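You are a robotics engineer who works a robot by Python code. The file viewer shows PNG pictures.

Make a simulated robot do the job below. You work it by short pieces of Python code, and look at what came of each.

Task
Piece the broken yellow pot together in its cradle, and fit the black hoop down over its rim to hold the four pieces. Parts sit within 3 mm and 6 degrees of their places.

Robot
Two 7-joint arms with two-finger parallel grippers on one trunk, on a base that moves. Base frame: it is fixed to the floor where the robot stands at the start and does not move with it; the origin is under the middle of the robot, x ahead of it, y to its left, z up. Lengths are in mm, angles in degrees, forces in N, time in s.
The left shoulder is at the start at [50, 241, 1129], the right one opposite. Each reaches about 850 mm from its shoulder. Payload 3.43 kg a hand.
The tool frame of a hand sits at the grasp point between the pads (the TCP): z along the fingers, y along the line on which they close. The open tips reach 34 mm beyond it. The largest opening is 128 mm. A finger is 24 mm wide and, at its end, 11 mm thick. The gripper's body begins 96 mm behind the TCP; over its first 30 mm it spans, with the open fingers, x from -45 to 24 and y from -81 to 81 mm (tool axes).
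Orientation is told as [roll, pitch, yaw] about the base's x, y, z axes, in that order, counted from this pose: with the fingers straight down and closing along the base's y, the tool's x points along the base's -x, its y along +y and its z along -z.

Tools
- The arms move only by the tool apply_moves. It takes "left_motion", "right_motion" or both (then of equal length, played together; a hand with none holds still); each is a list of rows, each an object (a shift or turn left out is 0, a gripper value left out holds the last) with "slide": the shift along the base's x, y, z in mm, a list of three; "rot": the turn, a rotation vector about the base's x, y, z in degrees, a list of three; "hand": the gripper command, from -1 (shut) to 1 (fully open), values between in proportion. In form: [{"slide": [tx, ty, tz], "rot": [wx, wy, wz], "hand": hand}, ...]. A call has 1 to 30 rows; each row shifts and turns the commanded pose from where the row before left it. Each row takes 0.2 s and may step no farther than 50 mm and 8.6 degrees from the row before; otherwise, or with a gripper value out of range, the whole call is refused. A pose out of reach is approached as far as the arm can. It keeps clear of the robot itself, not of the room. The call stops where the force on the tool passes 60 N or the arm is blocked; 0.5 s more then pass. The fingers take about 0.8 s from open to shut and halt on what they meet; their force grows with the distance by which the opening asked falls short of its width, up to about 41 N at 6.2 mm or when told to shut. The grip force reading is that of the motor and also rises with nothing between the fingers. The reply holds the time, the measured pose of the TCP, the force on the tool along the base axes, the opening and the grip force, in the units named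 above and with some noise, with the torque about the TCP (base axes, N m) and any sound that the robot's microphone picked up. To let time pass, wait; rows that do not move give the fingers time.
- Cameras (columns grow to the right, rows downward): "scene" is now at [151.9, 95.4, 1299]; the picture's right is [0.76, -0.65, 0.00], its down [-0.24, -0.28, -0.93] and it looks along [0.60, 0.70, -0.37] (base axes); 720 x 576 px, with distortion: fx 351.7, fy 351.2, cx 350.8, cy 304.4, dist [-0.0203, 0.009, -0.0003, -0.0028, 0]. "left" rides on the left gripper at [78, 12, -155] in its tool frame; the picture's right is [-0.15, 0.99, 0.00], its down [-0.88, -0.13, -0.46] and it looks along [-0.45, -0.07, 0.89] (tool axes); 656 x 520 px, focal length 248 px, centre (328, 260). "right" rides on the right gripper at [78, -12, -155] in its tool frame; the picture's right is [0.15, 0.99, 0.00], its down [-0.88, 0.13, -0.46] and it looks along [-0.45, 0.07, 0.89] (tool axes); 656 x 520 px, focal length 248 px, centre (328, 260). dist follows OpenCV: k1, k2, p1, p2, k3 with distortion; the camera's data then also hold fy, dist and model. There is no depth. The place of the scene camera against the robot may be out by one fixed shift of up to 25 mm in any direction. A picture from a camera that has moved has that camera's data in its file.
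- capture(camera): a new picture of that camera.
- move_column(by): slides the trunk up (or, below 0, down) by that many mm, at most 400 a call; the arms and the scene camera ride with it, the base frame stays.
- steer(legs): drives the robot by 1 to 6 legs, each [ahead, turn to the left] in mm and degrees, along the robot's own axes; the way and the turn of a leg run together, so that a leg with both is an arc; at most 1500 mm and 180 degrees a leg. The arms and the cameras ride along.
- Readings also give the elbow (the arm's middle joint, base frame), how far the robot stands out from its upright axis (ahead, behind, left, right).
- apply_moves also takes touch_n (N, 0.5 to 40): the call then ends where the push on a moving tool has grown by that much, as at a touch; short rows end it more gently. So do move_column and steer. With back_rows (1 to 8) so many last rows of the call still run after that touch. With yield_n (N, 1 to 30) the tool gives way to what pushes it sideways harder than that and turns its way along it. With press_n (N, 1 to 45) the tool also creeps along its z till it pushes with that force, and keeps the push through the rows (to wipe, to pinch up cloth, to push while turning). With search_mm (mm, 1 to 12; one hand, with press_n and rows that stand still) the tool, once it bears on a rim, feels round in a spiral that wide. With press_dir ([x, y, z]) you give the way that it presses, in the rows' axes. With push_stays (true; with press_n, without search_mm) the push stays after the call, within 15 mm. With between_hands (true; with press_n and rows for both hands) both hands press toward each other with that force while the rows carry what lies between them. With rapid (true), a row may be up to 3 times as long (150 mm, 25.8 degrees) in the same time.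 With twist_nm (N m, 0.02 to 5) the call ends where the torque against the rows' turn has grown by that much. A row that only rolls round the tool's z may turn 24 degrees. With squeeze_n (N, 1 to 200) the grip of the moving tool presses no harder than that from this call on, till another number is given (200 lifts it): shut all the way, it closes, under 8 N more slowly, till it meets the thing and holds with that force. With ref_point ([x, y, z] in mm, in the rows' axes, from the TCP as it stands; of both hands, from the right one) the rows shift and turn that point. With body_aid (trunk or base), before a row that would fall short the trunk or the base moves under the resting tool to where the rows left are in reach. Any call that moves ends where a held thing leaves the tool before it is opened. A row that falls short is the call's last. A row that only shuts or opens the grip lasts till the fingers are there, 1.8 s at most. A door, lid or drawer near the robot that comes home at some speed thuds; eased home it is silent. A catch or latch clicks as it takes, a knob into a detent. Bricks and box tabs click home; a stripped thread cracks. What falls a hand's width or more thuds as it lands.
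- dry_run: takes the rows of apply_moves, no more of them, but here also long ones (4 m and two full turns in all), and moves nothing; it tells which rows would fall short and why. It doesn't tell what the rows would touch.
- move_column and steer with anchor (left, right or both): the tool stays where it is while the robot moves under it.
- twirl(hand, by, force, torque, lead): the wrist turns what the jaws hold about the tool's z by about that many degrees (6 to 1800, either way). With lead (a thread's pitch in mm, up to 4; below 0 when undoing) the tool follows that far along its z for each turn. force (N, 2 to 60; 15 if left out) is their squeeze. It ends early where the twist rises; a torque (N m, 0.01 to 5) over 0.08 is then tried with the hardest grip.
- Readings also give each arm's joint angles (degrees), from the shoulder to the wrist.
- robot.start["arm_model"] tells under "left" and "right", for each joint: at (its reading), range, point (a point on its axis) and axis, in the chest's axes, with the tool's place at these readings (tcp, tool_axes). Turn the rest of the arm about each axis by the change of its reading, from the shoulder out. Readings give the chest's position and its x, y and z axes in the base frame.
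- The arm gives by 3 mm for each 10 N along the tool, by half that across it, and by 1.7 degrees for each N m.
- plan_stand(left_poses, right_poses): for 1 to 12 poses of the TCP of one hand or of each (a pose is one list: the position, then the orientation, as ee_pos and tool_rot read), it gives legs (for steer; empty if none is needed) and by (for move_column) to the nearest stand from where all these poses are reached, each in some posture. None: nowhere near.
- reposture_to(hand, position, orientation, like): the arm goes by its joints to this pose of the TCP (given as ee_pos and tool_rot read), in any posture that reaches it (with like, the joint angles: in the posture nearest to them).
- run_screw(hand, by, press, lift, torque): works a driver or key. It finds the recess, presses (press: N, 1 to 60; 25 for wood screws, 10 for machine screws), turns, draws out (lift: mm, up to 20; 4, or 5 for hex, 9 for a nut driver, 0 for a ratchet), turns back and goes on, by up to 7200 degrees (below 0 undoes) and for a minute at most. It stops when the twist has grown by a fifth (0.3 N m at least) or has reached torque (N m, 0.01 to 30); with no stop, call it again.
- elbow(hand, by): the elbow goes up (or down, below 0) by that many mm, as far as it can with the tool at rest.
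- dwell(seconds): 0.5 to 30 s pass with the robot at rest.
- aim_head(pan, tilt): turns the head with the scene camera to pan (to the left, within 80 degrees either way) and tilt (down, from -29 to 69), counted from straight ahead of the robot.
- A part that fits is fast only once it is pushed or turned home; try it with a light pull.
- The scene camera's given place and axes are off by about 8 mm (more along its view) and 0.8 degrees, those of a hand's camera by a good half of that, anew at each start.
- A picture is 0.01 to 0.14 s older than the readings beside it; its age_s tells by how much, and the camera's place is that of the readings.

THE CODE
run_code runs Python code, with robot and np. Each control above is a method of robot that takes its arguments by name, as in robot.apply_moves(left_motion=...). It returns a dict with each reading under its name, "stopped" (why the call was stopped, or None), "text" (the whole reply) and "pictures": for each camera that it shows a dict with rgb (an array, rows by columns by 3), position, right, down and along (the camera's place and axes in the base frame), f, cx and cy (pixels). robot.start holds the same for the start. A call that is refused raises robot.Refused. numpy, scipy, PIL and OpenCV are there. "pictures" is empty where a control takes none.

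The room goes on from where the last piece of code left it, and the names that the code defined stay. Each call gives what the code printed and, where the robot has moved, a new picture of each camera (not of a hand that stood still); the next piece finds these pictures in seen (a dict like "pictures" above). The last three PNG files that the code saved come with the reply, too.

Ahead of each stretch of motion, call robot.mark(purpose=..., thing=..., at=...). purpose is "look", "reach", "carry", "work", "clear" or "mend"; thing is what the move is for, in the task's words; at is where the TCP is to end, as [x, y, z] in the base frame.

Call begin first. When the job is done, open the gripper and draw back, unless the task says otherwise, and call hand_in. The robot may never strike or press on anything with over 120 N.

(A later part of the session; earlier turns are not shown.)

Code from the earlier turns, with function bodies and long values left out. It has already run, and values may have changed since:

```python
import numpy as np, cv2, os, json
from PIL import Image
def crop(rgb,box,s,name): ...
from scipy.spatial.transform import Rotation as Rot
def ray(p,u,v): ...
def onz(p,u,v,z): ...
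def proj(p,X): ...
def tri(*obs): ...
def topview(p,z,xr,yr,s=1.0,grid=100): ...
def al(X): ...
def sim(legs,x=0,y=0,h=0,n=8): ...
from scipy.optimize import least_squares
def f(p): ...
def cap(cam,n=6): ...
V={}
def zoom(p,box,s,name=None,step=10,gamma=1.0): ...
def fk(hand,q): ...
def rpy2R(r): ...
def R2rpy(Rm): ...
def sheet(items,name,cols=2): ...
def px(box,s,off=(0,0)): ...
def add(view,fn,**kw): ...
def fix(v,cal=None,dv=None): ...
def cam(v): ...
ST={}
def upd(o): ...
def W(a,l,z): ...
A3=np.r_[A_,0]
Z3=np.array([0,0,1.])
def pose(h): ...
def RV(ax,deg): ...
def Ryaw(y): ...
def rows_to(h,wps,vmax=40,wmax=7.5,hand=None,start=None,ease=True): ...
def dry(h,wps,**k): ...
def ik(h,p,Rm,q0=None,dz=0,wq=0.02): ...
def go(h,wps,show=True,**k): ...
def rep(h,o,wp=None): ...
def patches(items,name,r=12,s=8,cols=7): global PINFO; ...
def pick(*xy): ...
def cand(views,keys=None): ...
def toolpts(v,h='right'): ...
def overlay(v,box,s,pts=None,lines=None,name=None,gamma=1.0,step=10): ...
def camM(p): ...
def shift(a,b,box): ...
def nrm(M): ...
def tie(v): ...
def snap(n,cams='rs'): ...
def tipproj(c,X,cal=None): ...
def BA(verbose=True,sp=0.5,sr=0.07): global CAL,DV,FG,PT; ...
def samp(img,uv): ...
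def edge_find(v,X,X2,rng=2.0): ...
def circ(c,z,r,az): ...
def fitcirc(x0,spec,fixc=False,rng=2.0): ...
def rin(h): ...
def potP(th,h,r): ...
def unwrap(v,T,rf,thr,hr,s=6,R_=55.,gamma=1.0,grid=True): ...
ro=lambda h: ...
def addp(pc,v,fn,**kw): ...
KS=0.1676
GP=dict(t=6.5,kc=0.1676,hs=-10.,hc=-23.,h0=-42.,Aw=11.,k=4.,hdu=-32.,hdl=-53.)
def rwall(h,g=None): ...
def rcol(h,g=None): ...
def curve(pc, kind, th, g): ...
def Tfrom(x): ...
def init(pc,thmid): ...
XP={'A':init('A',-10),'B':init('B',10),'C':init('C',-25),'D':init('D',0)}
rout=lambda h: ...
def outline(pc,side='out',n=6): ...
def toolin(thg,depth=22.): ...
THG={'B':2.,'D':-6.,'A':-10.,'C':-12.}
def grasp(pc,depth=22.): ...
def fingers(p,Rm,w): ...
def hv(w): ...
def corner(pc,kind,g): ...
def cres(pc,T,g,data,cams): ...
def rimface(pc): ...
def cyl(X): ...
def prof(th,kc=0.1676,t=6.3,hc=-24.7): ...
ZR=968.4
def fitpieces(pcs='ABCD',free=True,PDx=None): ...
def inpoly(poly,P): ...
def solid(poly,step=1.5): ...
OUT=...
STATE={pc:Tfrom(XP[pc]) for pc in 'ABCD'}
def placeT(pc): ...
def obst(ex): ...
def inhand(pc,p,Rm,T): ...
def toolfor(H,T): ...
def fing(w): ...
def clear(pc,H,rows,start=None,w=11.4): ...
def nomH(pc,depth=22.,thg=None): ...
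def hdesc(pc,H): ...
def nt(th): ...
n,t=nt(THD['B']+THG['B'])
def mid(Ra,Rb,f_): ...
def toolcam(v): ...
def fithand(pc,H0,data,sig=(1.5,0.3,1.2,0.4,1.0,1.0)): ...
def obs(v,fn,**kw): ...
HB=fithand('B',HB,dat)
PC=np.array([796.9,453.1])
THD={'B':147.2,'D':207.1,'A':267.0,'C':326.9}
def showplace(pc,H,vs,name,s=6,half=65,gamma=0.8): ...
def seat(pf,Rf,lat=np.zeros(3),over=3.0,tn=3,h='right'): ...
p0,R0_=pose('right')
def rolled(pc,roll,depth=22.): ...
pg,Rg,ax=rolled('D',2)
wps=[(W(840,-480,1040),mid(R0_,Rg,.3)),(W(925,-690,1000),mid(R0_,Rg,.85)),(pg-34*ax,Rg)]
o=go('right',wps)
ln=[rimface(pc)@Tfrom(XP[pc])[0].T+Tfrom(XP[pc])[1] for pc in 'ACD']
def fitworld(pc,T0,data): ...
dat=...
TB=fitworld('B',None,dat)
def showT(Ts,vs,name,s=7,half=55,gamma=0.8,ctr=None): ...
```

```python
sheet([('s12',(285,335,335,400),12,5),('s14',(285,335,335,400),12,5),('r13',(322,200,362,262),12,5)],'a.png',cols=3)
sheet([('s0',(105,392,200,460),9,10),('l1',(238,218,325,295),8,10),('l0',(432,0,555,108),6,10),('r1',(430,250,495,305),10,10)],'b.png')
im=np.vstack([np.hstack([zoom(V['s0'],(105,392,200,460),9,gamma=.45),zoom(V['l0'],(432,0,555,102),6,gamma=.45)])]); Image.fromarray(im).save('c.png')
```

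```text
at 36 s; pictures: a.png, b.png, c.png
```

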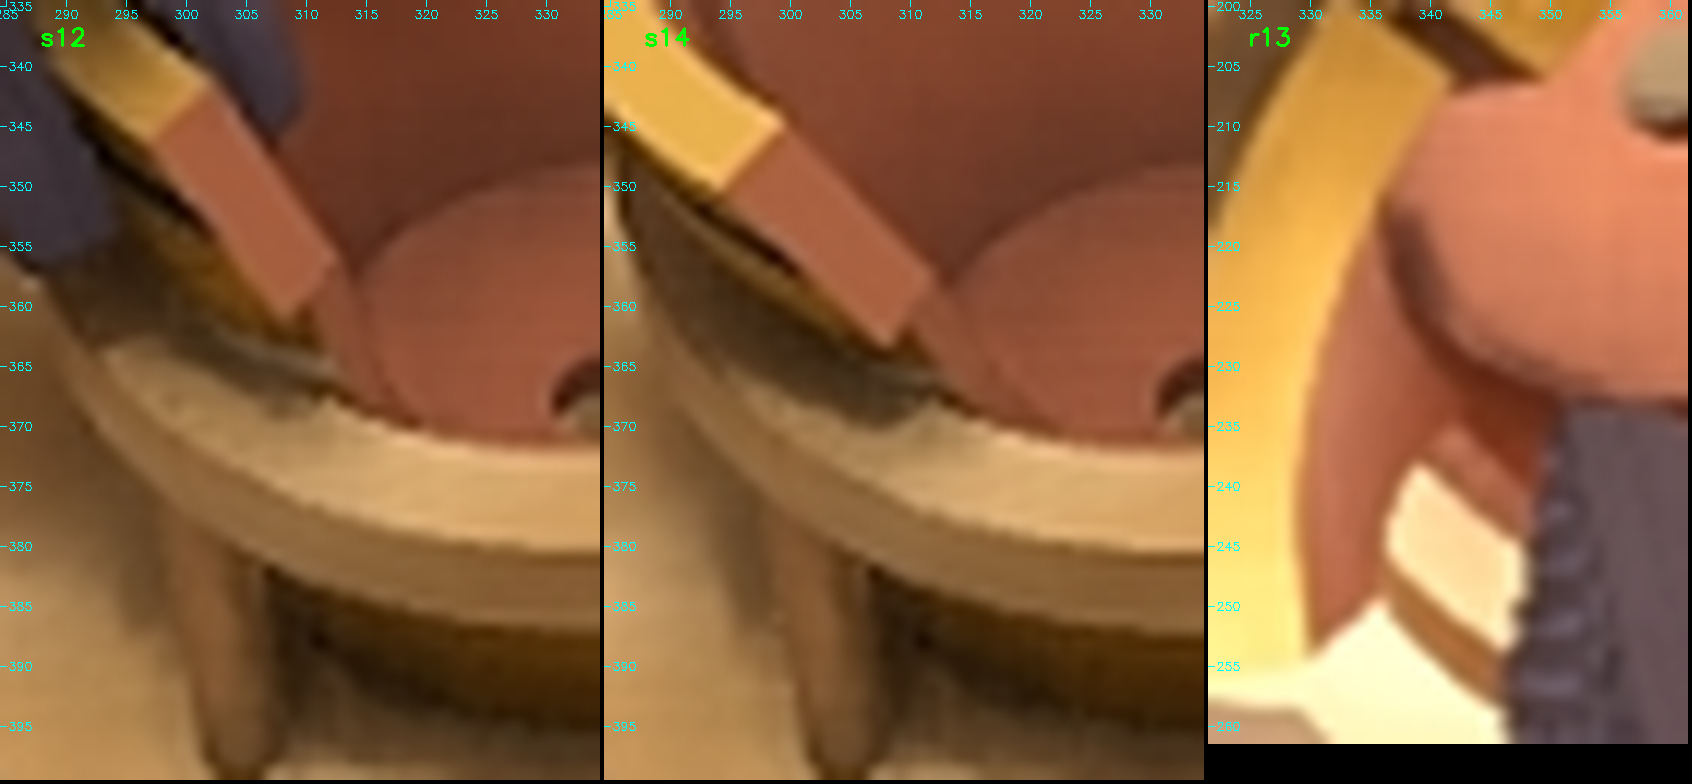

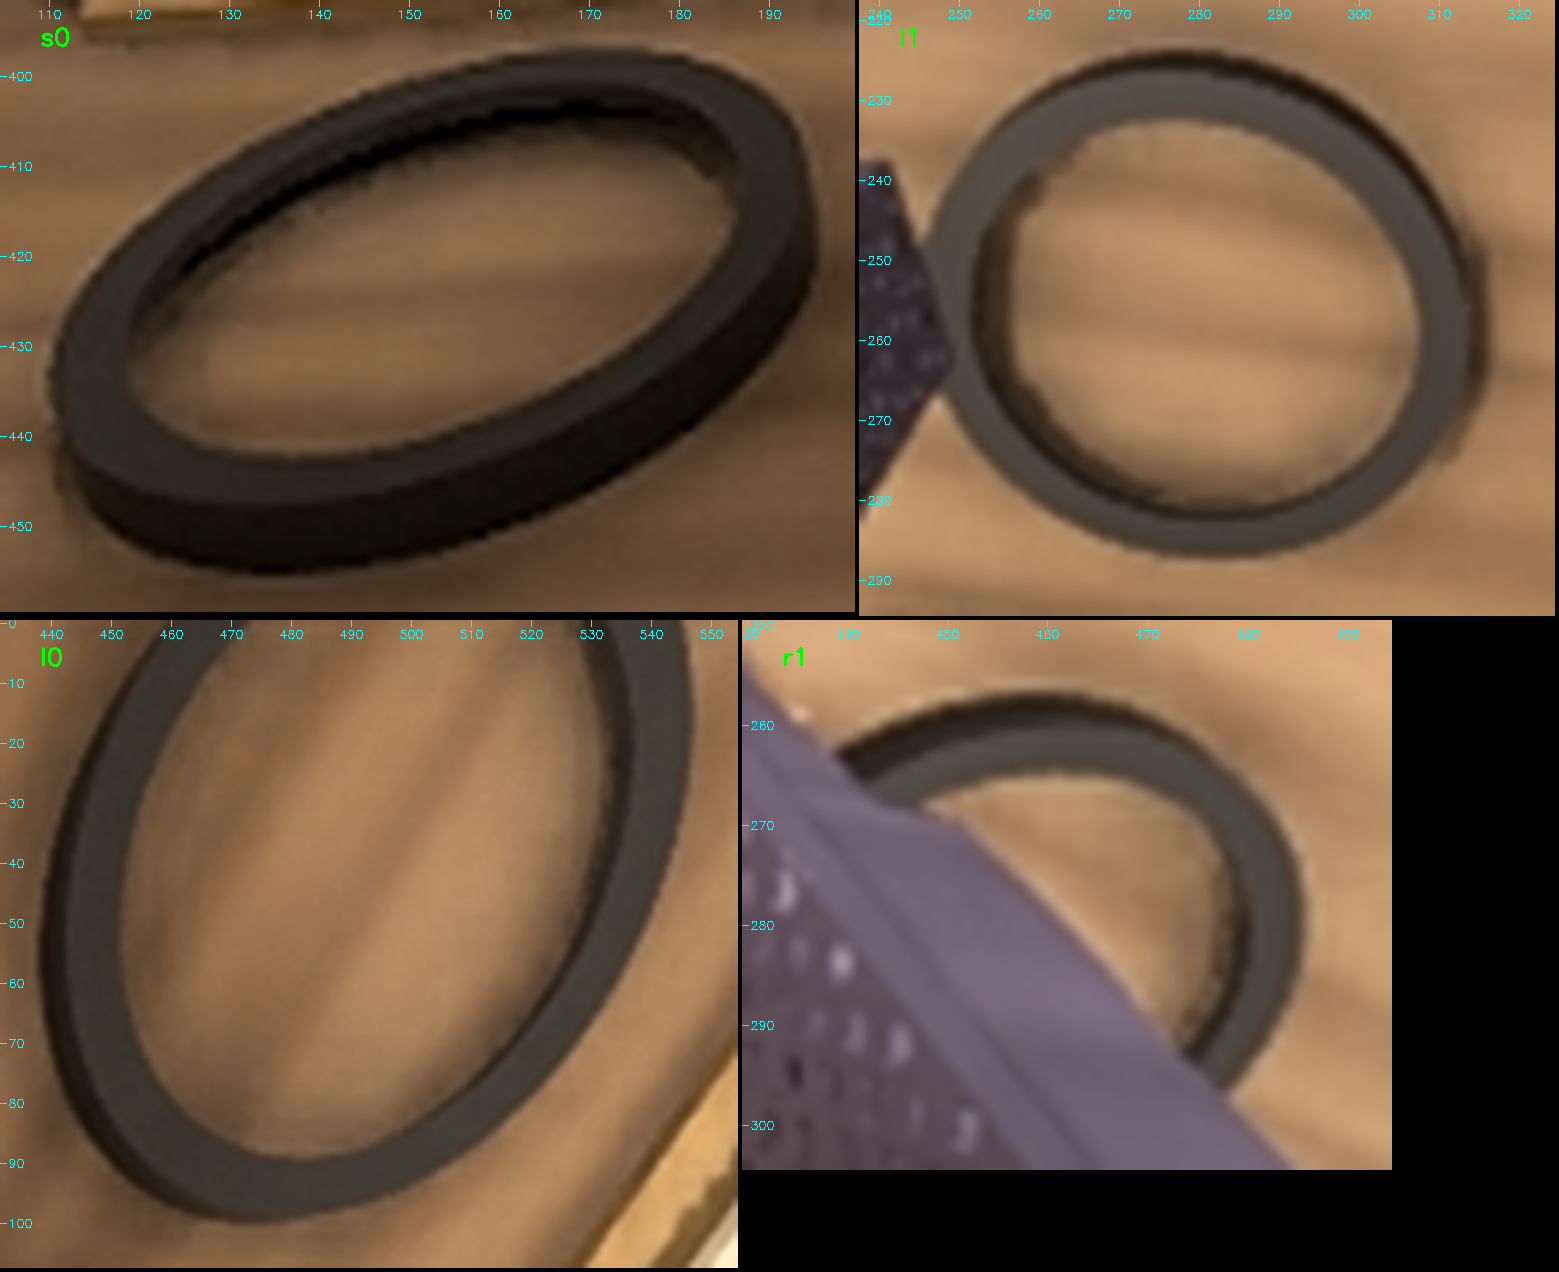

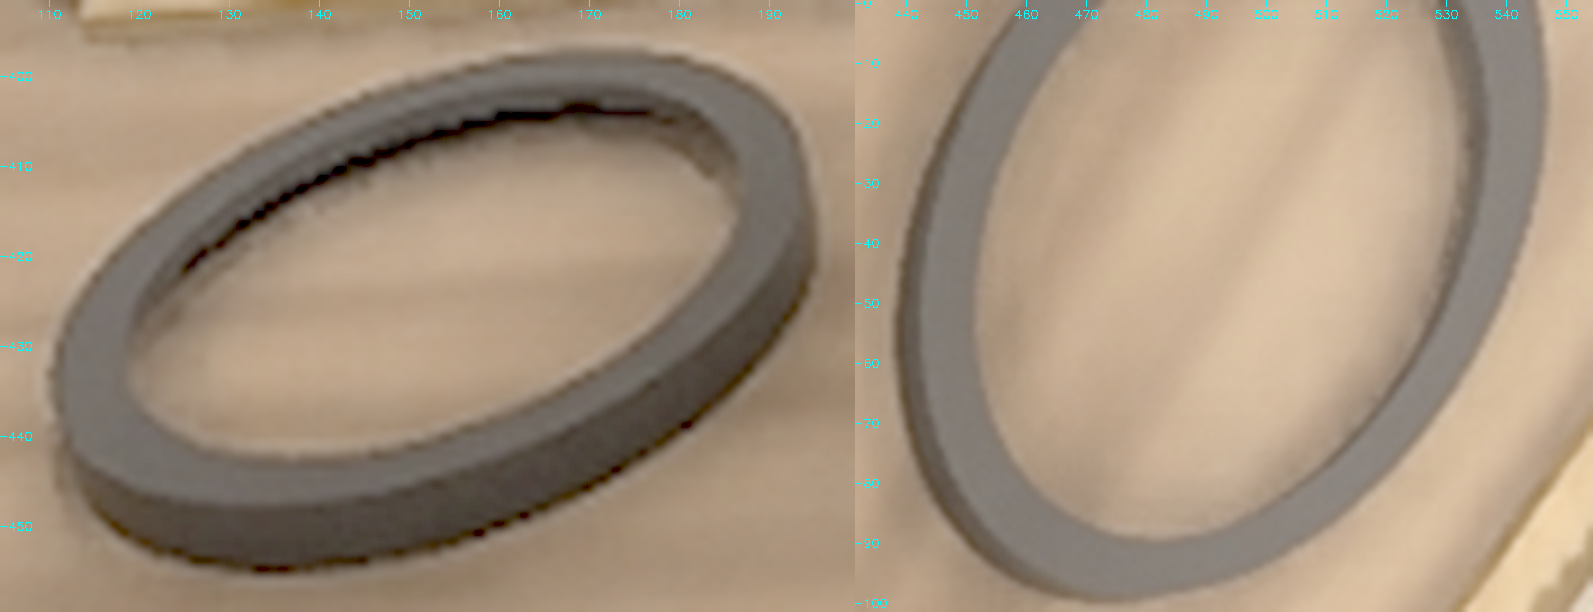

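```python
hc0=onz(cam('l1'),279.8,256.5,857); print(hc0,al(hc0))
print('hoop out',fitcirc([hc0[0],hc0[1],857,76],[('l1',0,360),('s0',0,360),('l0',-40,120)],rng=2.5))
print('hoop in',fitcirc([hc0[0],hc0[1],857,62],[('l1',170,400),('s0',200,360),('l0',-100,60)],rng=2.5))
def cpts(v,fn,pts,z): return np.array([onz(cam(v),*fn(*q),z)[:2] for q in pts])
def cfit(P):
    s=least_squares(lambda x:np.linalg.norm(P-x[:2],axis=1)-x[2],[*P.mean(0),70]); return s.x.round(1),s.fun.std().round(2)
for z in (854,857,860):
    print(z,'l1 out',cfit(cpts('l1',px((238,218),8,(859,0)),[(1177,67),(1470,320),(1220,557),(960,425),(935,215),(1385,165),(1400,480)],z)),'in',cfit(cpts('l1',px((238,218),8,(859,0)),[(1180,118),(1421,330),(1210,520),(970,290),(1340,185),(1040,465)],z)))
    print(z,'s0 out',cfit(cpts('s0',px((105,392),9),[(600,48),(52,385),(270,503),(803,170),(300,122),(600,405)],z)),'in',cfit(cpts('s0',px((105,392),9),[(595,83),(128,370),(300,456),(738,205),(560,380),(300,158)],z)))
print('bottom',cfit(cpts('s0',px((105,392),9),[(275,574),(80,495),(815,260),(500,528),(700,415)],841.5)))
p12,R12=toolpts('r12'); T12=(R12@HB[0],R12@HB[1]+p12)
Xs=potP(np.array([22.1,22.1,32,32,-27.3,-27.3]),np.array([0,0,-24.7,-24.7,0,0]),np.array([65.5,55.4,61.4,51.3,65.5,55.4]))
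f1=px((285,335),12); f2=px((285,335),12,(604,0))
before=np.array([f1(153,141),f1(210,88),f1(285,322),f1(338,262)]); after=np.array([f2(718,196),f2(783,125),f2(887,350),f2(937,277)])
base=proj(cam('s12'),Xs[:4]@T12[0].T+T12[1]); print((before-base).round(1))
n,t=nt(THD['B']+THG['B']); Tp=placeT('B'); c=np.r_[PC,ZR-47]+50*n
def mk(x):
    D=Rot.from_rotvec(np.radians(x[3]*n+x[4]*t+x[5]*Z3)).as_matrix(); return D@Tp[0],D@(Tp[1]-c)+c+x[0]*n+x[1]*t+x[2]*Z3
cams={v:cam(v) for v in('s14','r13')}
def f(x):
    T=mk(x); return np.r_[(proj(cams['s14'],Xs[:4]@T[0].T+T[1])-base-(after-before)).ravel(),cres('B',T,GP,dat,cams)]
s=least_squares(f,np.zeros(6)); print(s.x.round(1),s.fun.std(),np.sqrt(np.diag(np.linalg.inv(s.jac.T@s.jac)))*0.35); TB=mk(s.x)
o_=np.array(OUT['B']); X=potP(o_[:,0],o_[:,1],rwall(o_[:,1]))
for q,x in zip(o_,X): print('  ',q,cyl(TB[0]@x+TB[1])-cyl(Tp[0]@x+Tp[1]))
```

```text
[197.961 751.429 857.   ] [740.113 236.783]
hoop out (array([200.18, 755.06, 855.26,  73.57]), np.float64(0.44), 211)
hoop in (array([191.11, 750.06, 863.1 ,  66.37]), np.float64(0.53), 121)
854 l1 out (array([202.7, 756.1,  71.3]), np.float64(1.0)) in (array([203.2, 757.3,  59.4]), np.float64(1.0))
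854 s0 out (array([201.2, 759.8,  71.4]), np.float64(0.3)) in (array([201.2, 759.7,  58.4]), np.float64(0.53))
857 l1 out (array([201.4, 755. ,  70.9]), np.float64(0.99)) in (array([201.9, 756.1,  59. ]), np.float64(0.99))
857 s0 out (array([200.8, 755.5,  70.9]), np.float64(0.29)) in (array([200.8, 755.4,  58. ]), np.float64(0.52))
860 l1 out (array([200.2, 753.9,  70.4]), np.float64(0.99)) in (array([200.7, 755. ,  58.6]), np.float64(0.99))
860 s0 out (array([200.4, 751.1,  70.4]), np.float64(0.29)) in (array([200.4, 751. ,  57.7]), np.float64(0.52))
bottom (array([200.1, 753.4,  71.2]), np.float64(0.31))
[[ 0.6  0.4]
 [-0.5  1.2]
 [ 0.1  0.4]
 [ 0.1  1.3]]
[-1.4  0.2 -1.4  0.3  7.9  0.9] 0.2982091888505835 [0.604 0.604 0.287 0.654 0.783 0.332]
   [-27.3   0. ] [ 2.4 -2.5  4.8]
   [-20.3 -25. ] [ 0.8 -2.2  1.7]
   [-18. -48.] [-0.3 -1.5 -1.3]
   [ -7.7 -64. ] [-0.4 -1.3 -3.6]
   [ 48. -88.] [ 7.2  1.6 -4.8]
   [ 35. -48.] [ 1.2 -0.5 -1.6]
   [ 32. -25.] [-0.5 -1.4  1.1]
   [22.1  0. ] [-1.3 -2.8  4.4]
at 36 s; pictures: none, as the robot has not moved
```

```python
s15=cap('scene',5)
print(shift(V['s14'],s15,(274,318,300,352)),shift(V['s14'],s15,(340,275,390,330)))
sheet([('s13',(270,300,335,375),9,5),('s14',(270,300,335,375),9,5)],'a.png')
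from scipy.optimize import linprog
def com(pc):
    o=np.array(OUT[pc],float); TH,H=np.meshgrid(np.arange(-60,50,.5),np.arange(-90,0,.5)); P=np.c_[TH.ravel(),H.ravel()]; P=P[inpoly(OUT[pc],P)]
    ri,ro_=rin(P[:,1]),rout(P[:,1]); w=(ro_**2-ri**2)/2; X=potP(P[:,0],P[:,1],(ri+ro_)/2); vol=w.sum()*np.radians(.5)*.5
    c=(X*w[:,None]).sum(0)/w.sum(); d=X-c; I=((d*d).sum(1)[:,None,None]*np.eye(3)-d[:,:,None]*d[:,None,:]); I=(I*w[:,None,None]).sum(0)/w.sum()
    return c,vol,I
def edgecontacts(a,b,which=(1,),n=7):
    out=[]
    for s_ in np.linspace(0,1,n):
        th,h=np.array(a)*(1-s_)+np.array(b)*s_; nn,tt=nt(th)
        for w in which:
            r=rin(h)*(1-w)+w*rwall(h); d=tt*np.radians(b[0]-a[0])*r+Z3*(b[1]-a[1])+nn*KS*(b[1]-a[1]); N=np.cross(nn,d); N/=np.linalg.norm(N)
            out.append((potP(np.array(th),np.array(h),np.array(r)),N))
    return out
def minmu(pc,cs):
    c=com(pc)[0]
    for mu in np.arange(0.02,1.5,0.02):
        A=[]
        for X,N in cs:
            u=np.cross(N,[.3,.5,.8]);u/=np.linalg.norm(u);v=np.cross(N,u)
            for a in np.arange(0,6.28,0.524): F_=N+mu*(np.cos(a)*u+np.sin(a)*v); A.append(np.r_[F_,np.cross(X-c,F_)/30])
        r=linprog(np.ones(len(A)),A_eq=np.array(A).T,b_eq=[0,0,1,0,0,0],bounds=(0,1.5))
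        if r.status==0: return round(mu,2)
for pc in 'BDCA':
    c,vol,I=com(pc); o=OUT[pc]; print(pc,'com',np.degrees(np.arctan2(c[1],c[0])).round(1),np.hypot(*c[:2]).round(1),c[2].round(1),'g',round(vol*2e-3))
    foot=edgecontacts(o[3],o[4]); thm=np.degrees(np.arctan2(c[1],c[0]))
    def ring(ths): return [(potP(np.array(th),np.array(-47.),np.array(53.8)),-nt(th)[0]*.986+Z3*.165) for th in ths]
    val={'B':edgecontacts((48,-88),(48.1,-87.967),n=1),'D':edgecontacts((-11.3,-88),(-11.2,-88.04),n=1),'C':edgecontacts((-58,-86),(-57.9,-86.04),n=1),'A':edgecontacts((1.5,-86),(1.6,-85.96),n=1)}[pc]
    print('  foot+ring',minmu(pc,foot+ring([thm])),minmu(pc,foot+ring([thm-15,thm,thm+15])),' with valley',minmu(pc,foot+val+ring([thm])),minmu(pc,foot+val+ring([thm-15,thm,thm+15])))
```

```text
[-0.008  0.001] [-0.002 -0.002]
B com 6.8 51.9 -32.0 g 54
  foot+ring 0.46 0.44  with valley 0.16 0.16
D com -2.9 51.8 -34.0 g 56
  foot+ring 0.38 0.36  with valley 0.08 0.08
C com -17.9 51.9 -31.4 g 56
  foot+ring 0.42 0.42  with valley 0.12 0.08
A com -11.0 52.7 -28.8 g 57
  foot+ring 0.44 0.44  with valley 0.08 0.08
at 36 s; pictures: a.png
```

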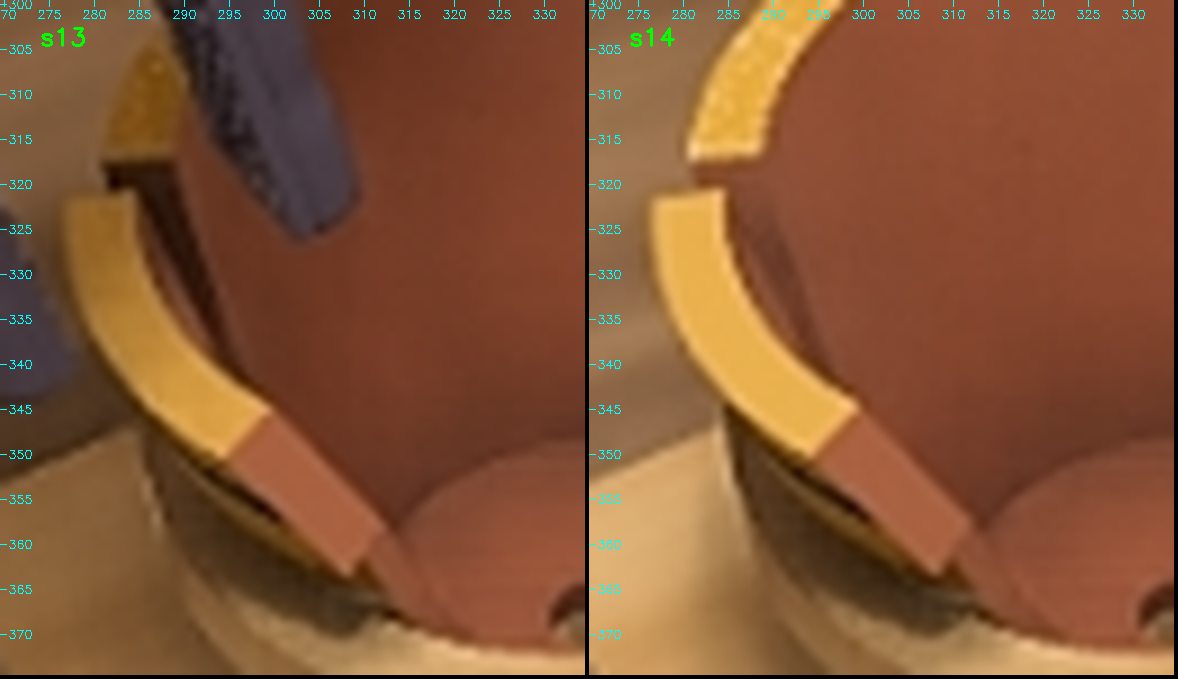

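```python
import time
def polysdf(poly,th,h,r):
    o=np.array(poly,float); a=o; b=np.roll(o,-1,0); k=np.radians(1)*r[:,None]
    ex=(b[:,0]-a[:,0])[None]*k; ey=(b[:,1]-a[:,1])[None]+0*k; px_=(th[:,None]-a[:,0][None])*k; py=h[:,None]-a[:,1][None]
    s=np.clip((px_*ex+py*ey)/(ex*ex+ey*ey),0,1); dx=px_-s*ex; dy=py-s*ey; d=np.hypot(dx,dy); i=d.argmin(1); j=np.arange(len(th))
    cross=((a[:,1][None]>h[:,None])!=(b[:,1][None]>h[:,None]))&(px_<ex*py/np.where(ey==0,1e-9,ey)); ins=cross.sum(1)%2==1
    sg=np.where(ins,-1,1); dd=d[j,i]+1e-9
    return sg*dd,sg*dx[j,i]/dd,sg*dy[j,i]/dd
def shellsdf(poly,X,t=6.0):
    r=np.hypot(X[:,0],X[:,1]); th=np.degrees(np.arctan2(X[:,1],X[:,0])); h=X[:,2]; nn=X*[1,1,0]/r[:,None]; tt=np.cross(Z3,nn); m=nn*.986-Z3*.165
    d,gx,gy=polysdf(poly,th,h,r); do=(r-rin(h)-t)*.986; di=(rin(h)-r)*.986
    D=np.stack([d,do,di],1); i=D.argmax(1); N=np.stack([gx[:,None]*tt+gy[:,None]*Z3,m,-m],1)
    j=np.arange(len(X)); return D[j,i],N[j,i]
def edgepts(line,step=3.,ws=(0.03,.97),t=6.0):
    o=np.array(line,float); E=np.concatenate([np.linspace(o[i],o[i+1],int(np.linalg.norm(o[i+1]-o[i])/step)+2)[:-1] for i in range(len(o)-1)]+[o[-1:]])
    return np.vstack([potP(E[:,0],E[:,1],rin(E[:,1])+w*t) for w in ws])
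def simrel(pc,base,line,x0,mu,ringc=0.5,T=0.35,dt=1e-4):
    c,vol,I=com(pc); o=OUT[pc]; Pp=edgepts(o); Pb=edgepts(line); ths=np.arange(-60,50,4.); Pr=potP(ths,0*ths-47,0*ths+rin(-47)+6+ringc)
    n,t=nt(THG[pc]); cc=np.array([0,0,-12.])+58*n; Rm=Rot.from_rotvec(np.radians(x0[3]*n+x0[4]*t+x0[5]*Z3)).as_matrix(); p=Rm@(c-cc)+cc+x0[0]*n+x0[1]*t+x0[2]*Z3
    v=np.zeros(3);w=np.zeros(3);k=1.5e5;cd=250.;Ii=np.linalg.inv(I); Pw=np.vstack([Pb,Pr]); S_=np.zeros((len(Pp)+len(Pw),3))
    for it in range(int(T/dt)):
        if it%25==0:
            X1=(Pp-c)@Rm.T+p; i1=np.where(shellsdf(base,X1)[0]<0.6)[0]; i2=np.where(shellsdf(o,(Pw-p)@Rm+c)[0]<0.6)[0]; idx=np.r_[i1,len(Pp)+i2]
        F_=np.array([0,0,-9810.]);Tq=np.zeros(3)
        if len(idx):
            X1=(Pp[i1]-c)@Rm.T+p; d1,N1=shellsdf(base,X1) if len(i1) else (np.zeros(0),np.zeros((0,3))); d2,N2=shellsdf(o,(Pw[i2]-p)@Rm+c) if len(i2) else (np.zeros(0),np.zeros((0,3)))
            X=np.vstack([X1,Pw[i2]]); d=np.r_[d1,d2]; N=np.vstack([N1,-N2@Rm.T]); vr=v+np.cross(w,X-p); vn=(vr*N).sum(1); fn=np.where(d<0,np.maximum(0,-k*d-cd*vn*np.minimum(1,-d/.01)),0)
            vt=vr-vn[:,None]*N; s=S_[idx]+vt*dt; s-=(s*N).sum(1)[:,None]*N; ft=-k*s-100*vt; m=np.linalg.norm(ft,axis=1)+1e-9; sc_=np.minimum(1,mu*fn/m); ft*=sc_[:,None]; S_[idx]=s*sc_[:,None]
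            f=fn[:,None]*N+ft; F_+=f.sum(0); Tq=np.cross(X-p,f).sum(0)
        v+=F_*dt; w+=Rm@Ii@Rm.T@Tq*dt; p=p+v*dt; Rm=Rot.from_rotvec(w*dt).as_matrix()@Rm
    top=Rm@(65.5*n-c)+p-65.5*n; rv=Rot.from_matrix(Rm).as_rotvec(degrees=True)
    return np.array([top@n,top@t,top[2]]).round(1),np.array([rv@n,rv@t,rv[2]]).round(1),round(float(np.linalg.norm(v)),1)
lineB=[(-27.7,0),(-20.7,-25),(-18.4,-48),(-8,-64.2),(48.3,-88.3),(91,-74.4)]; baseB=lineB+[(91,-110),(-70,-110),(-70,0)]
t0=time.time()
for mu in(0.3,0.5,0.8):
    for x0 in([0,0,0,0,0,0],[0,-.4,1.0,-1,0,0],[0,1,0.5,0,0,0]):
        print(mu,x0,simrel('B',baseB,lineB,x0,mu,T=0.25,dt=2e-4),round(time.time()-t0))
```

```text
0.3 [0, 0, 0, 0, 0, 0] (array([ 2.3,  0.6, -1.4]), array([0.2, 2.4, 0.6]), 0.0) 1
0.3 [0, -0.4, 1.0, -1, 0, 0] (array([-35. ,  27. , -80.1]), array([-36.4,  20.9,  29.4]), 974.4) 2
0.3 [0, 1, 0.5, 0, 0, 0] (array([ 0.9, -0.1, -0.9]), array([1.2, 0.7, 0.5]), 0.0) 3
0.5 [0, 0, 0, 0, 0, 0] (array([ 1.8,  0.7, -1. ]), array([-0.1,  1.8,  0.5]), 0.0) 4
0.5 [0, -0.4, 1.0, -1, 0, 0] (array([ 11.2,  -0.1, -16.2]), array([ 9.9, 20.6,  1.9]), 0.0) 5
0.5 [0, 1, 0.5, 0, 0, 0] (array([ 0.9, -0.1, -0.9]), array([1.1, 0.7, 0.4]), 0.0) 6
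0.8 [0, 0, 0, 0, 0, 0] (array([ 1.5,  0.2, -0.8]), array([-0.1,  1.4,  0.1]), 0.0) 7
0.8 [0, -0.4, 1.0, -1, 0, 0] (array([ 16.9,  13.5, -30.6]), array([-9.4, 43.8,  9.8]), 31.6) 8
0.8 [0, 1, 0.5, 0, 0, 0] (array([ 0.9, -0.1, -0.9]), array([1. , 0.7, 0.4]), 0.0) 9
at 36 s; pictures: none, as the robot has not moved
```

```python
def touchz(pc,base,line,x0,ringc=0.5):
    o=OUT[pc]; Pp=edgepts(o,1.5); Pb=edgepts(line,1.5); ths=np.arange(-60,50,2.); Pw=np.vstack([Pb,potP(ths,0*ths-47,0*ths+rin(-47)+6+ringc)])
    n,t=nt(THG[pc]); cc=np.array([0,0,-12.])+58*n; Rm=Rot.from_rotvec(np.radians(x0[3]*n+x0[4]*t+x0[5]*Z3)).as_matrix()
    for z in np.arange(8,-2,-.1):
        sh=cc+x0[0]*n+x0[1]*t+z*Z3; X=(Pp-cc)@Rm.T+sh; d1=shellsdf(base,X)[0]; d2=shellsdf(o,(Pw-sh)@Rm+cc)[0]
        if min(d1.min(),d2.min())<0.03:
            q=X[d1.argmin()] if d1.min()<d2.min() else Pw[d2.argmin()]
            return z,(round(np.degrees(np.arctan2(q[1],q[0]))),round(q[2]))
def trial(pc,base,line,x0,mu=0.45):
    x0=list(x0); z,where=touchz(pc,base,line,x0); x0[2]=z
    r=simrel(pc,base,line,x0,mu,T=0.22,dt=2e-4); print(np.round(x0,1),where,'->',r[0],r[1],r[2])
for tt_ in(-0.5,0.5,1.5,2.5):
    for nn_,roll,lean in((0,0,0),(-1,0,0),(0,1,0),(0,-1,0),(0,0,1),(0,0,-1),(-1,0,-1)):
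        trial('B',baseB,lineB,[nn_,tt_,0,roll,lean,0])
    print()
```

```text
[ 0.  -0.5  2.   0.   0.   0. ] (-19, -46) -> [ 3.3  1.  -1.7] [-0.3  3.7  0.6] 0.0
[-1.  -0.5  5.9  0.   0.   0. ] (-19, -41) -> [ 11.1  18.6 -16.5] [-12.1  22.4  11.7] 183.0
[ 0.  -0.5  1.3  1.   0.   0. ] (-28, -1) -> [ 0.9  0.2 -0.8] [0.4 0.6 0.4] 0.0
[ 0.  -0.5  8.  -1.   0.   0. ] (-19, -39) -> [ 17.7   6.5 -66.9] [ 75.2 -30.2  45.8] 996.6
[ 0.  -0.5  4.1  0.   1.   0. ] (-19, -44) -> [ 4.8  1.6 -2.5] [-0.8  5.7  0.8] 0.0
[ 0.  -0.5  1.8  0.  -1.   0. ] (-16, -47) -> [ 2.9  1.  -1.5] [-0.4  3.2  0.7] 0.0
[-1.  -0.5  4.5  0.  -1.   0. ] (-21, -25) -> [ 13.6   7.1 -49.2] [-13.5  81.2 -12.1] 76.3

[ 0.   0.5 -0.3  0.   0.   0. ] (48, -88) -> [ 2.   0.6 -1.1] [-0.   2.   0.5] 0.0
[-1.   0.5  0.   0.   0.   0. ] (49, -88) -> [ 6.8  2.5 -3.5] [-1.6  8.4  1. ] 0.0
[0.  0.5 0.3 1.  0.  0. ] (36, -47) -> [ 0.9 -0.3 -1. ] [1.5 0.7 0.5] 0.0
[ 0.   0.5  0.7 -1.   0.   0. ] (47, -88) -> [ 3.   1.  -1.5] [-0.4  3.3  0.5] 0.0
[ 0.   0.5 -0.3  0.   1.   0. ] (50, -88) -> [ 5.7  2.1 -2.9] [-1.2  6.9  1. ] 0.0
[ 0.   0.5  2.2  0.  -1.   0. ] (34, -47) -> [ 0.9 -0.  -0.9] [0.9 0.6 0.4] 0.0
[-1.   0.5  0.3  0.  -1.   0. ] (48, -88) -> [ 4.1  1.4 -2. ] [-0.7  4.7  0.8] 0.0

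[0.  1.5 2.1 0.  0.  0. ] (36, -47) -> [ 3.5  0.8 -2.2] [0.9 4.  1.1] 0.0
[-1.   1.5  0.4  0.   0.   0. ] (50, -88) -> [ 8.  21.2 -9.6] [-12.8  14.5  12.3] 101.2
[0.  1.5 4.1 1.  0.  0. ] (38, -47) -> [ 9.8  4.  -6.4] [-0.8 13.2  3.1] 44.1
[ 0.   1.5  0.4 -1.   0.   0. ] (34, -47) -> [ 0.9  0.1 -0.8] [0.5 0.6 0.3] 0.0
[0.  1.5 0.  0.  1.  0. ] (51, -87) -> [ 8.5  9.2 -6.1] [-5.  11.9  5. ] 61.4
[ 0.   1.5  5.9  0.  -1.   0. ] (36, -47) -> [ 0.8  0.3 -0.7] [0.2 0.5 0.4] 0.1
[-1.   1.5  0.4  0.  -1.   0. ] (49, -88) -> [ 1.  -0.1 -1. ] [1.3 0.8 0.5] 0.0

[0.  2.5 5.7 0.  0.  0. ] (38, -47) -> [ 14.   15.1 -37.8] [-10.5  52.6  11.7] 207.9
[-1.   2.5  0.7  0.   0.   0. ] (51, -87) -> [ 6.   1.5 -3.8] [1.3 7.6 1.6] 0.0
[0.  2.5 8.  1.  0.  0. ] (40, -47) -> [ 15.4  16.8 -35.7] [-13.3  50.2  11.1] 184.2
[ 0.   2.5  3.6 -1.   0.   0. ] (36, -47) -> [ 6.   1.7 -3.5] [0.3 7.5 1.2] 0.1
[0.  2.5 2.2 0.  1.  0. ] (38, -47) -> [ 3.4  0.5 -2.5] [2.1 4.  1.4] 0.0
[ 0.   2.5  8.   0.  -1.   0. ] (38, -47) -> [ 15.6  15.8 -37.3] [-11.6  53.1  11.4] 186.5
[-1.   2.5  4.4  0.  -1.   0. ] (38, -47) -> [ 9.1  4.8 -5.7] [-2.2 12.1  2.9] 46.8
at 36 s; pictures: none, as the robot has not moved
```

```python
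def snug(pc,base,line,tt_,roll,lean,ringc=0.5):
    o=OUT[pc]; Pp=edgepts(o,1.5); Pb=edgepts(line,1.5); ths=np.arange(-60,50,2.); Pr=potP(ths,0*ths-47,0*ths+rin(-47)+6+ringc)
    n,t=nt(THG[pc]); cc=np.array([0,0,-12.])+58*n; Rm=Rot.from_rotvec(np.radians(roll*n+lean*t)).as_matrix(); nn_=0
    for it in range(4):
        for z in np.arange(6,-2,-.1):
            sh=cc+nn_*n+tt_*t+z*Z3; X=(Pp-cc)@Rm.T+sh; d1=shellsdf(base,X)[0]; d2=shellsdf(o,(Pb-sh)@Rm+cc)[0]
            if min(d1.min(),d2.min())<0.03: break
        nn_+=shellsdf(o,(Pr-sh)@Rm+cc)[0].min()-0.03
    q=X[d1.argmin()] if d1.min()<d2.min() else Pb[d2.argmin()]
    return [nn_,tt_,z,roll,lean,0],(round(np.degrees(np.arctan2(q[1],q[0]))),round(q[2]))
for lean in(0,-1,-2):
    for tt_ in(0,1,2):
        for roll in(-1,0,1):
            x0,wh=snug('B',baseB,lineB,tt_,roll,lean); r=simrel('B',baseB,lineB,x0,0.45,T=0.2,dt=2e-4); print(np.round(x0,1),wh,'->',r[0],r[1],r[2])
    print()
```

```text
[ 0.5  0.   1.1 -1.   0.   0. ] (46, -87) -> [ 2.7  0.9 -1.5] [-0.1  2.9  0.6] 0.0
[0.5 0.  0.  0.  0.  0. ] (48, -88) -> [ 1.   0.3 -0.7] [0.2 0.7 0.3] 0.0
[ 0.2  0.  -0.5  1.   0.   0. ] (-27, -1) -> [ 1.1  0.  -0.9] [0.9 0.8 0.5] 0.0
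[ 0.3  1.   0.6 -1.   0.   0. ] (47, -88) -> [ 1.1  0.3 -0.8] [0.3 0.8 0.4] 0.0
[-0.1  1.  -0.1  0.   0.   0. ] (49, -88) -> [ 0.9 -0.1 -0.9] [1.1 0.6 0.5] 0.0
[-0.4  1.  -0.1  1.   0.   0. ] (51, -88) -> [ 3.2  0.6 -2.1] [1.2 3.7 1. ] 0.0
[-0.4  2.   0.4 -1.   0.   0. ] (49, -88) -> [ 0.8 -0.  -0.9] [0.9 0.6 0.3] 0.0
[-0.7  2.   0.4  0.   0.   0. ] (51, -88) -> [ 3.1  0.6 -2.1] [1.4 3.6 1.2] 0.0
[-0.9  2.   0.4  1.   0.   0. ] (52, -87) -> [ 4.9  1.1 -3.3] [1.9 6.1 1.6] 0.0

[ 0.  0.  2. -1. -1.  0.] (45, -87) -> [ 3.1  0.9 -1.7] [0.  3.4 0.7] 0.0
[-0.   0.   0.9  0.  -1.   0. ] (47, -88) -> [ 1.2  0.4 -0.8] [0.1 1.  0.3] 0.0
[-0.3  0.   0.8  1.  -1.   0. ] (-28, 0) -> [-0.4 -0.  -0.3] [ 0.8 -0.7 -0. ] 0.0
[-0.2  1.   1.5 -1.  -1.   0. ] (46, -88) -> [ 2.   0.5 -1.3] [0.5 2.  0.6] 0.0
[-0.7  1.   0.2  0.  -1.   0. ] (48, -88) -> [ 0.7 -0.1 -0.8] [0.9 0.4 0.4] 0.0
[-1.   1.   0.2  1.  -1.   0. ] (50, -88) -> [ 0.3 -0.1 -0.7] [ 1.9 -0.1  0.9] 0.0
[-1.   2.   0.7 -1.  -1.   0. ] (48, -88) -> [ 1.   0.  -0.9] [0.8 0.7 0.4] 0.0
[-1.3  2.   0.7  0.  -1.   0. ] (50, -88) -> [ 1.  -0.3 -1.1] [1.7 0.7 0.7] 0.0
[-1.6  2.   0.6  1.  -1.   0. ] (51, -87) -> [ 0.9 -0.2 -1.2] [2.7 0.7 1.2] 0.0

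[-0.5  0.   2.8 -1.  -2.   0. ] (45, -87) -> [ 2.7  0.6 -1.8] [0.9 3.  1. ] 0.0
[-0.5  0.   1.7  0.  -2.   0. ] (46, -87) -> [ 1.4  0.5 -0.9] [0.1 1.3 0.4] 0.0
[-0.7  0.   2.   1.  -2.   0. ] (-28, 0) -> [-0.5  0.1 -0.2] [ 0.9 -1.   0.2] 0.0
[-0.7  1.   2.3 -1.  -2.   0. ] (46, -87) -> [ 2.2  0.5 -1.4] [0.5 2.3 0.6] 0.0
[-1.2  1.   1.   0.  -2.   0. ] (47, -88) -> [ 0.  -0.1 -0.5] [ 0.9 -0.5  0.3] 0.0
[-1.6  1.   0.4  1.  -2.   0. ] (49, -88) -> [-1.   0.4  0.1] [ 1.8 -1.8  1.3] 0.0
[-1.5  2.   1.6 -1.  -2.   0. ] (47, -88) -> [ 1.   0.  -0.9] [0.9 0.8 0.4] 0.0
[-1.9  2.   0.9  0.  -2.   0. ] (49, -88) -> [ 0.1 -0.1 -0.6] [ 1.5 -0.4  0.7] 0.0
[-2.2  2.   0.9  1.  -2.   0. ] (51, -88) -> [-0.9  0.4 -0.1] [ 2.3 -1.1  1. ] 0.0
at 36 s; pictures: none, as the robot has not moved
```

```python
STATE['B']=TB
fn=px((280,180),6)
addp('D','r14',fn,cL=[(387,104)],iL=[(438,154)],cR=[(259,477)],iR=[(321,464)]); addp('C','r14',fn,cL=[(208,795)],iL=[(264,805)])
fitpieces()
for pc in 'ACD': STATE[pc]=Tfrom(XP[pc])
pg,Rg=grasp('C'); ax=Rg[:,2]; p0,R0_=pose('right')
wps=[((p0+pg-34*ax)/2-6*ax,mid(R0_,Rg,.5)),(pg-34*ax,Rg)]
clear('x',None,rows_to('right',wps,vmax=30),w=30)
robot.mark(purpose="reach",thing="second pot piece",at=[float(x) for x in pg])
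o=go('right',wps,vmax=30); snap(15)
def showrack(v,name='a.png',box=(280,180,390,335)):
    ln=[rimface(pc)@STATE[pc][0].T+STATE[pc][1] for pc in 'ABCD' if np.linalg.norm(STATE[pc][1][:2]-PC)>80]
    Image.fromarray(np.hstack([zoom(V[v],box,6),overlay(v,box,6,lines=ln)])).save(name)
showrack('r15')
```

```text
{'t': 6.3, 'kc': 0.17, 'hs': -10.71, 'hc': -24.55, 'h0': -38.78, 'Aw': 10.52, 'k': 3.0, 'hdu': -28.68, 'hdl': -49.12, 'LA': -43.26, 'RA': 24.85, 'LB': -27.26, 'RB': 22.15, 'LC': -33.66, 'RC': 15.8, 'LD': -38.7, 'RD': 14.03} 0.4091404017864689
A lean 33.3 roll 3.6 rms 0.42 [ 709.6 -732. ] 940.5 [ -23.9   -1.  -117.5]
B lean 40.8 roll 1.1 rms 0.38 [ 795.5 -733.9] 944.1 [ -31.2   -3.9 -125.3]
C lean 40.1 roll 0.2 rms 0.41 [ 852.1 -725.7] 938.8 [ -29.8    8.7 -111.7]
D lean 39.4 roll -1.0 rms 0.47 [ 949.7 -719.4] 940.4 [ -29.8    2.8 -120.7]
[[ 0.   0.   0.   0.   0.   0.   0.   0.   0.   0. ]
 [16.3 17.9 20.1 22.9 22.1 18.2 16.3 15.7 15.5 15.2]
 [ 0.   0.   0.   0.   0.   0.   0.   0.   0.   0. ]]
t=37.8 stop=None pos=[1085.6  318.2  968.2] rpy=[-29.5, 8.9, -111.8] F=[-0.1, -0.2, 0.0] T=[0.0, 0.03, 0.03] w=29.9 g=0.0 q=[-21.9, 82.4, 41.8, 65.3, -73.1, 107.8, -18.8] chest=[411.2, 167.9, 1130.9] err=[ 1.661 -0.159  0.215] [ 0.088 -0.374 -0.131]
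  | right joints allow a turn about the tool's z of: [190.0, -150.0]
at 38 s; pictures: scene, right, a.png
```

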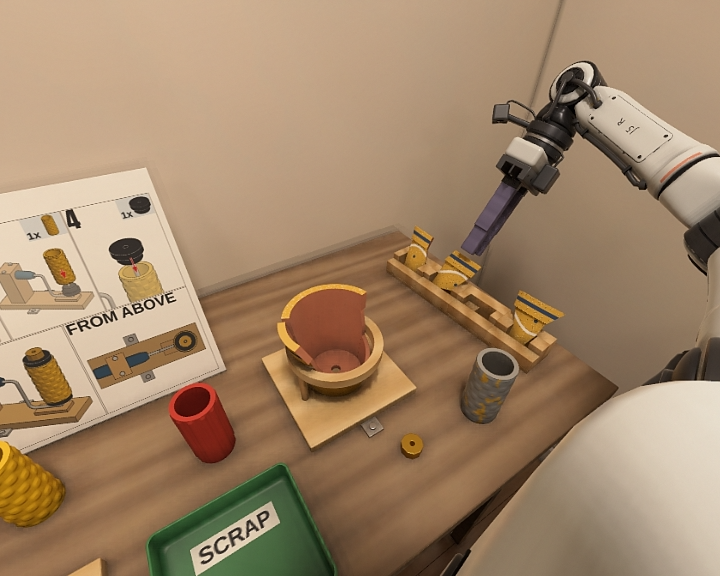

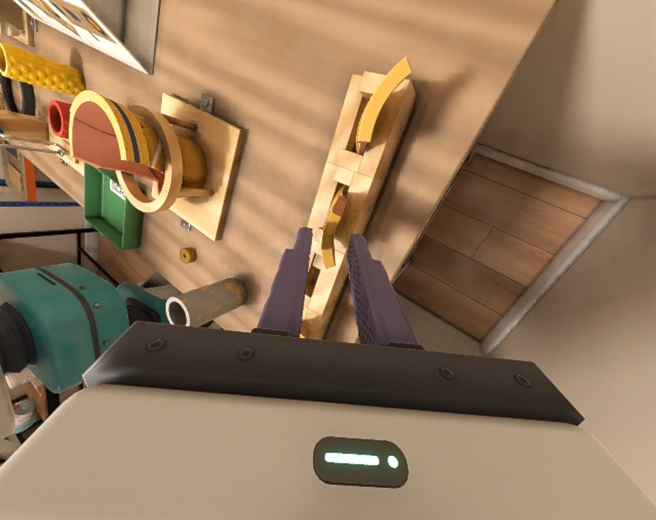

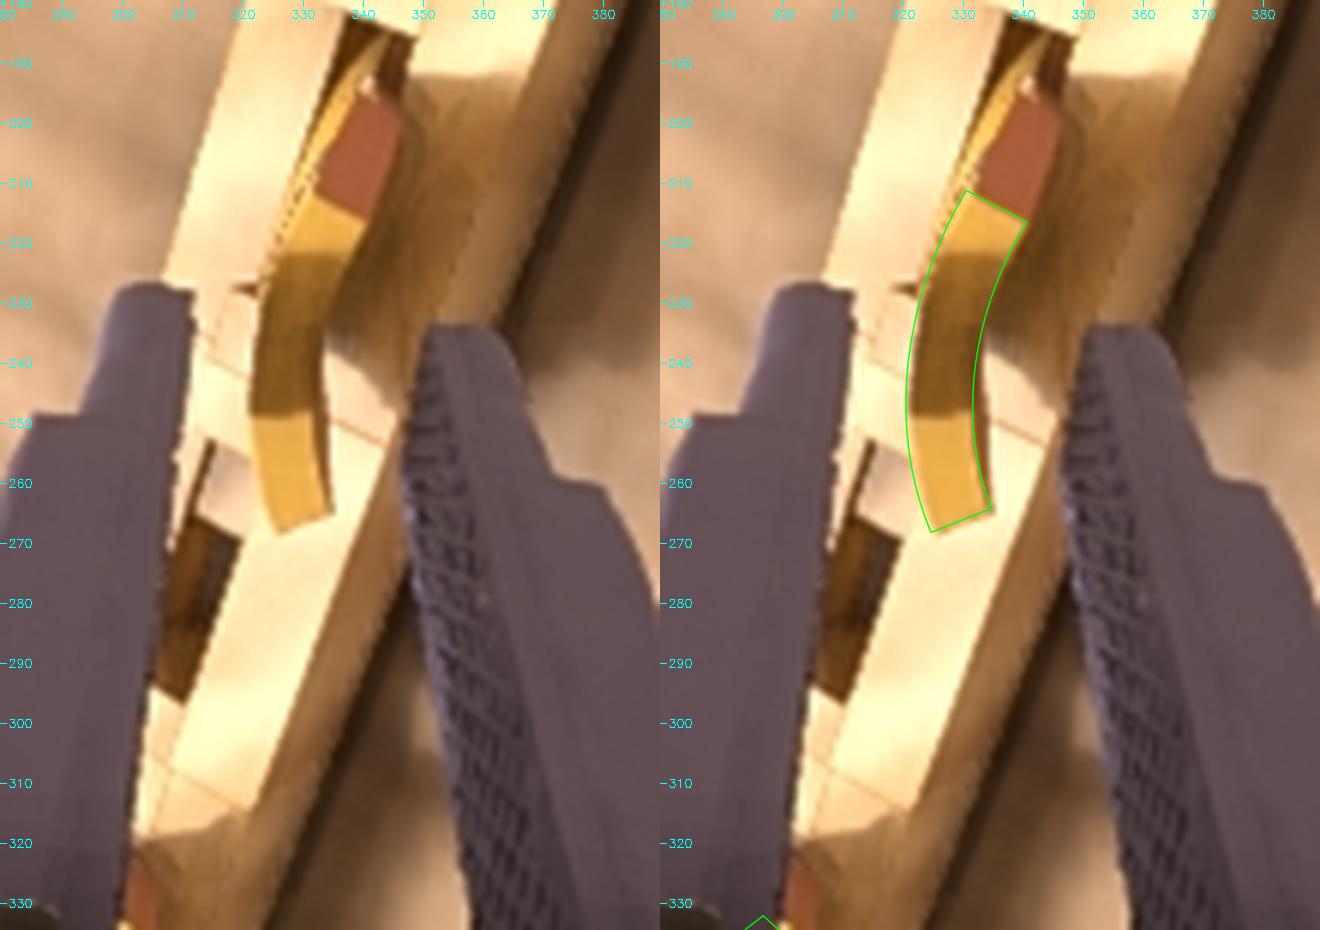

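```python
def take(pc,pg,Rg,ax,sq=20):
    o=go('right',[(pg-17*ax,Rg),(pg,Rg)],vmax=12,touch_n=5)
    if o['stopped']: return None
    p,_=pose('right'); d=pg-p; d=(d@Rg[:,1])*Rg[:,1]*(abs(d@Rg[:,1])>0.8)
    o=upd(robot.apply_moves(right_motion=[{'slide':[float(x) for x in d],'hand':-1},{'hand':-1},{},{},{},{}],squeeze_n=sq)); rep('right',o,(pg,Rg))
    p,Rm=pose('right'); H=inhand(pc,p,Rm,STATE[pc]); print(hdesc(pc,H)); return H
HC=take('C',pg,Rg,ax); snap(16)
p,Rm=pose('right'); pf,Rf=toolfor(HC,placeT('C')); n,t=nt(THD['C']+THG['C']); print(pf,al(pf),R2rpy(Rf))
wps=[(p-45*ax,Rm),(W(830,-700,1035),mid(Rm,Rf,.22)),(W(785,-600,1072),mid(Rm,Rf,.6)),(pf+[0,0,88]+2*n-22*t,mid(Rm,Rf,.92)),(pf+[0,0,62]-2*n-4*t,Rf)]
clear('C',HC,rows_to('right',wps,vmax=35,wmax=8)); dry('right',wps+[(pf,Rf)],vmax=35,wmax=8); showrack('r16')
```

```text
t=39.7 stop=None pos=[1068.1  325.7  937.3] rpy=[-29.8, 8.7, -111.7] F=[-0.3, -0.1, 0.3] T=[0.0, 0.01, 0.03] w=29.9 g=0.2 q=[-22.7, 78.3, 40.8, 70.9, -74.6, 104.6, -16.7] chest=[411.2, 167.7, 1130.9] err=[-1.78  -3.051 -1.524] [ 0.013 -0.024  0.015]
  | right joints allow a turn about the tool's z of: [190.0, -150.0]
t=42.2 stop=None pos=[1069.3  325.   939.3] rpy=[-29.3, 8.8, -111.6] F=[1.4, 0.3, 2.1] T=[0.03, -0.24, 0.02] w=11.1 g=17.8 q=[-22.7, 78.2, 41.3, 71.4, -75.2, 104.7, -16.5] chest=[411.0, 167.7, 1130.9] err=[-0.58  -3.751  0.476] [-0.077 -0.52   0.039]
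  | right joints allow a turn about the tool's z of: [190.0, -150.0]
(array([ 3.57, -0.43,  1.32]), array([ 0.5 , -0.05,  0.16]))
[843.102 411.815 982.511] [ 800.319 -489.797] [10.015  0.02  45.067]
[[ 33.8  33.6  33.6  36.4  40.7  45.3  52.2  59.6  68.8  78.8  88.6  98.7 103.  106.  109.  112.3 108.1 101.1  94.6  88.8  83.5  79.2  75.5  72.9  70.3  68.2
   66.6  66.   65.3  66.   63.3  61.   59.   57.6  56.5  55.5  54.6  53.1  49.8  47.   37.7  28.9  23.6  18.6]
 [ 68.   69.2  71.3  75.5  76.9  79.4  82.6  86.9  91.9  97.9 103.9 110.5 113.9 116.8 119.9 123.1 126.3 129.7 133.  136.5 140.  141.2 136.1 131.5 126.6 122.3
  117.6 113.4 108.3 104.1  99.8  94.9  89.3  85.2  82.4  80.9  79.3  78.6  77.6  76.5  67.4  58.3  52.   45.7]
 [855.2 863.5 876.5 889.4 898.8 908.1 915.8 923.6 929.9 936.1 941.  945.9 950.  954.  957.8 961.5 965.  968.4 971.3 974.2 976.5 978.7 980.3 981.8 982.5 983.1
  982.9 982.6 982.1 981.5 980.8 980.1 979.4 978.6 977.7 976.8 975.9 974.9 973.8 972.7 964.3 955.9 950.2 944.4]]
24 rows
right hand would fall short: row 8, 9, 10, 12 (row 8: joint 1, 6 at its end (1 is at the shoulder); short by 11.0 mm and 6.0 degrees; another posture of the arm reaches the last pose; with body_aid the robot looks for a place from which the rows are in reach)
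at 42 s; pictures: scene, right, a.png
```

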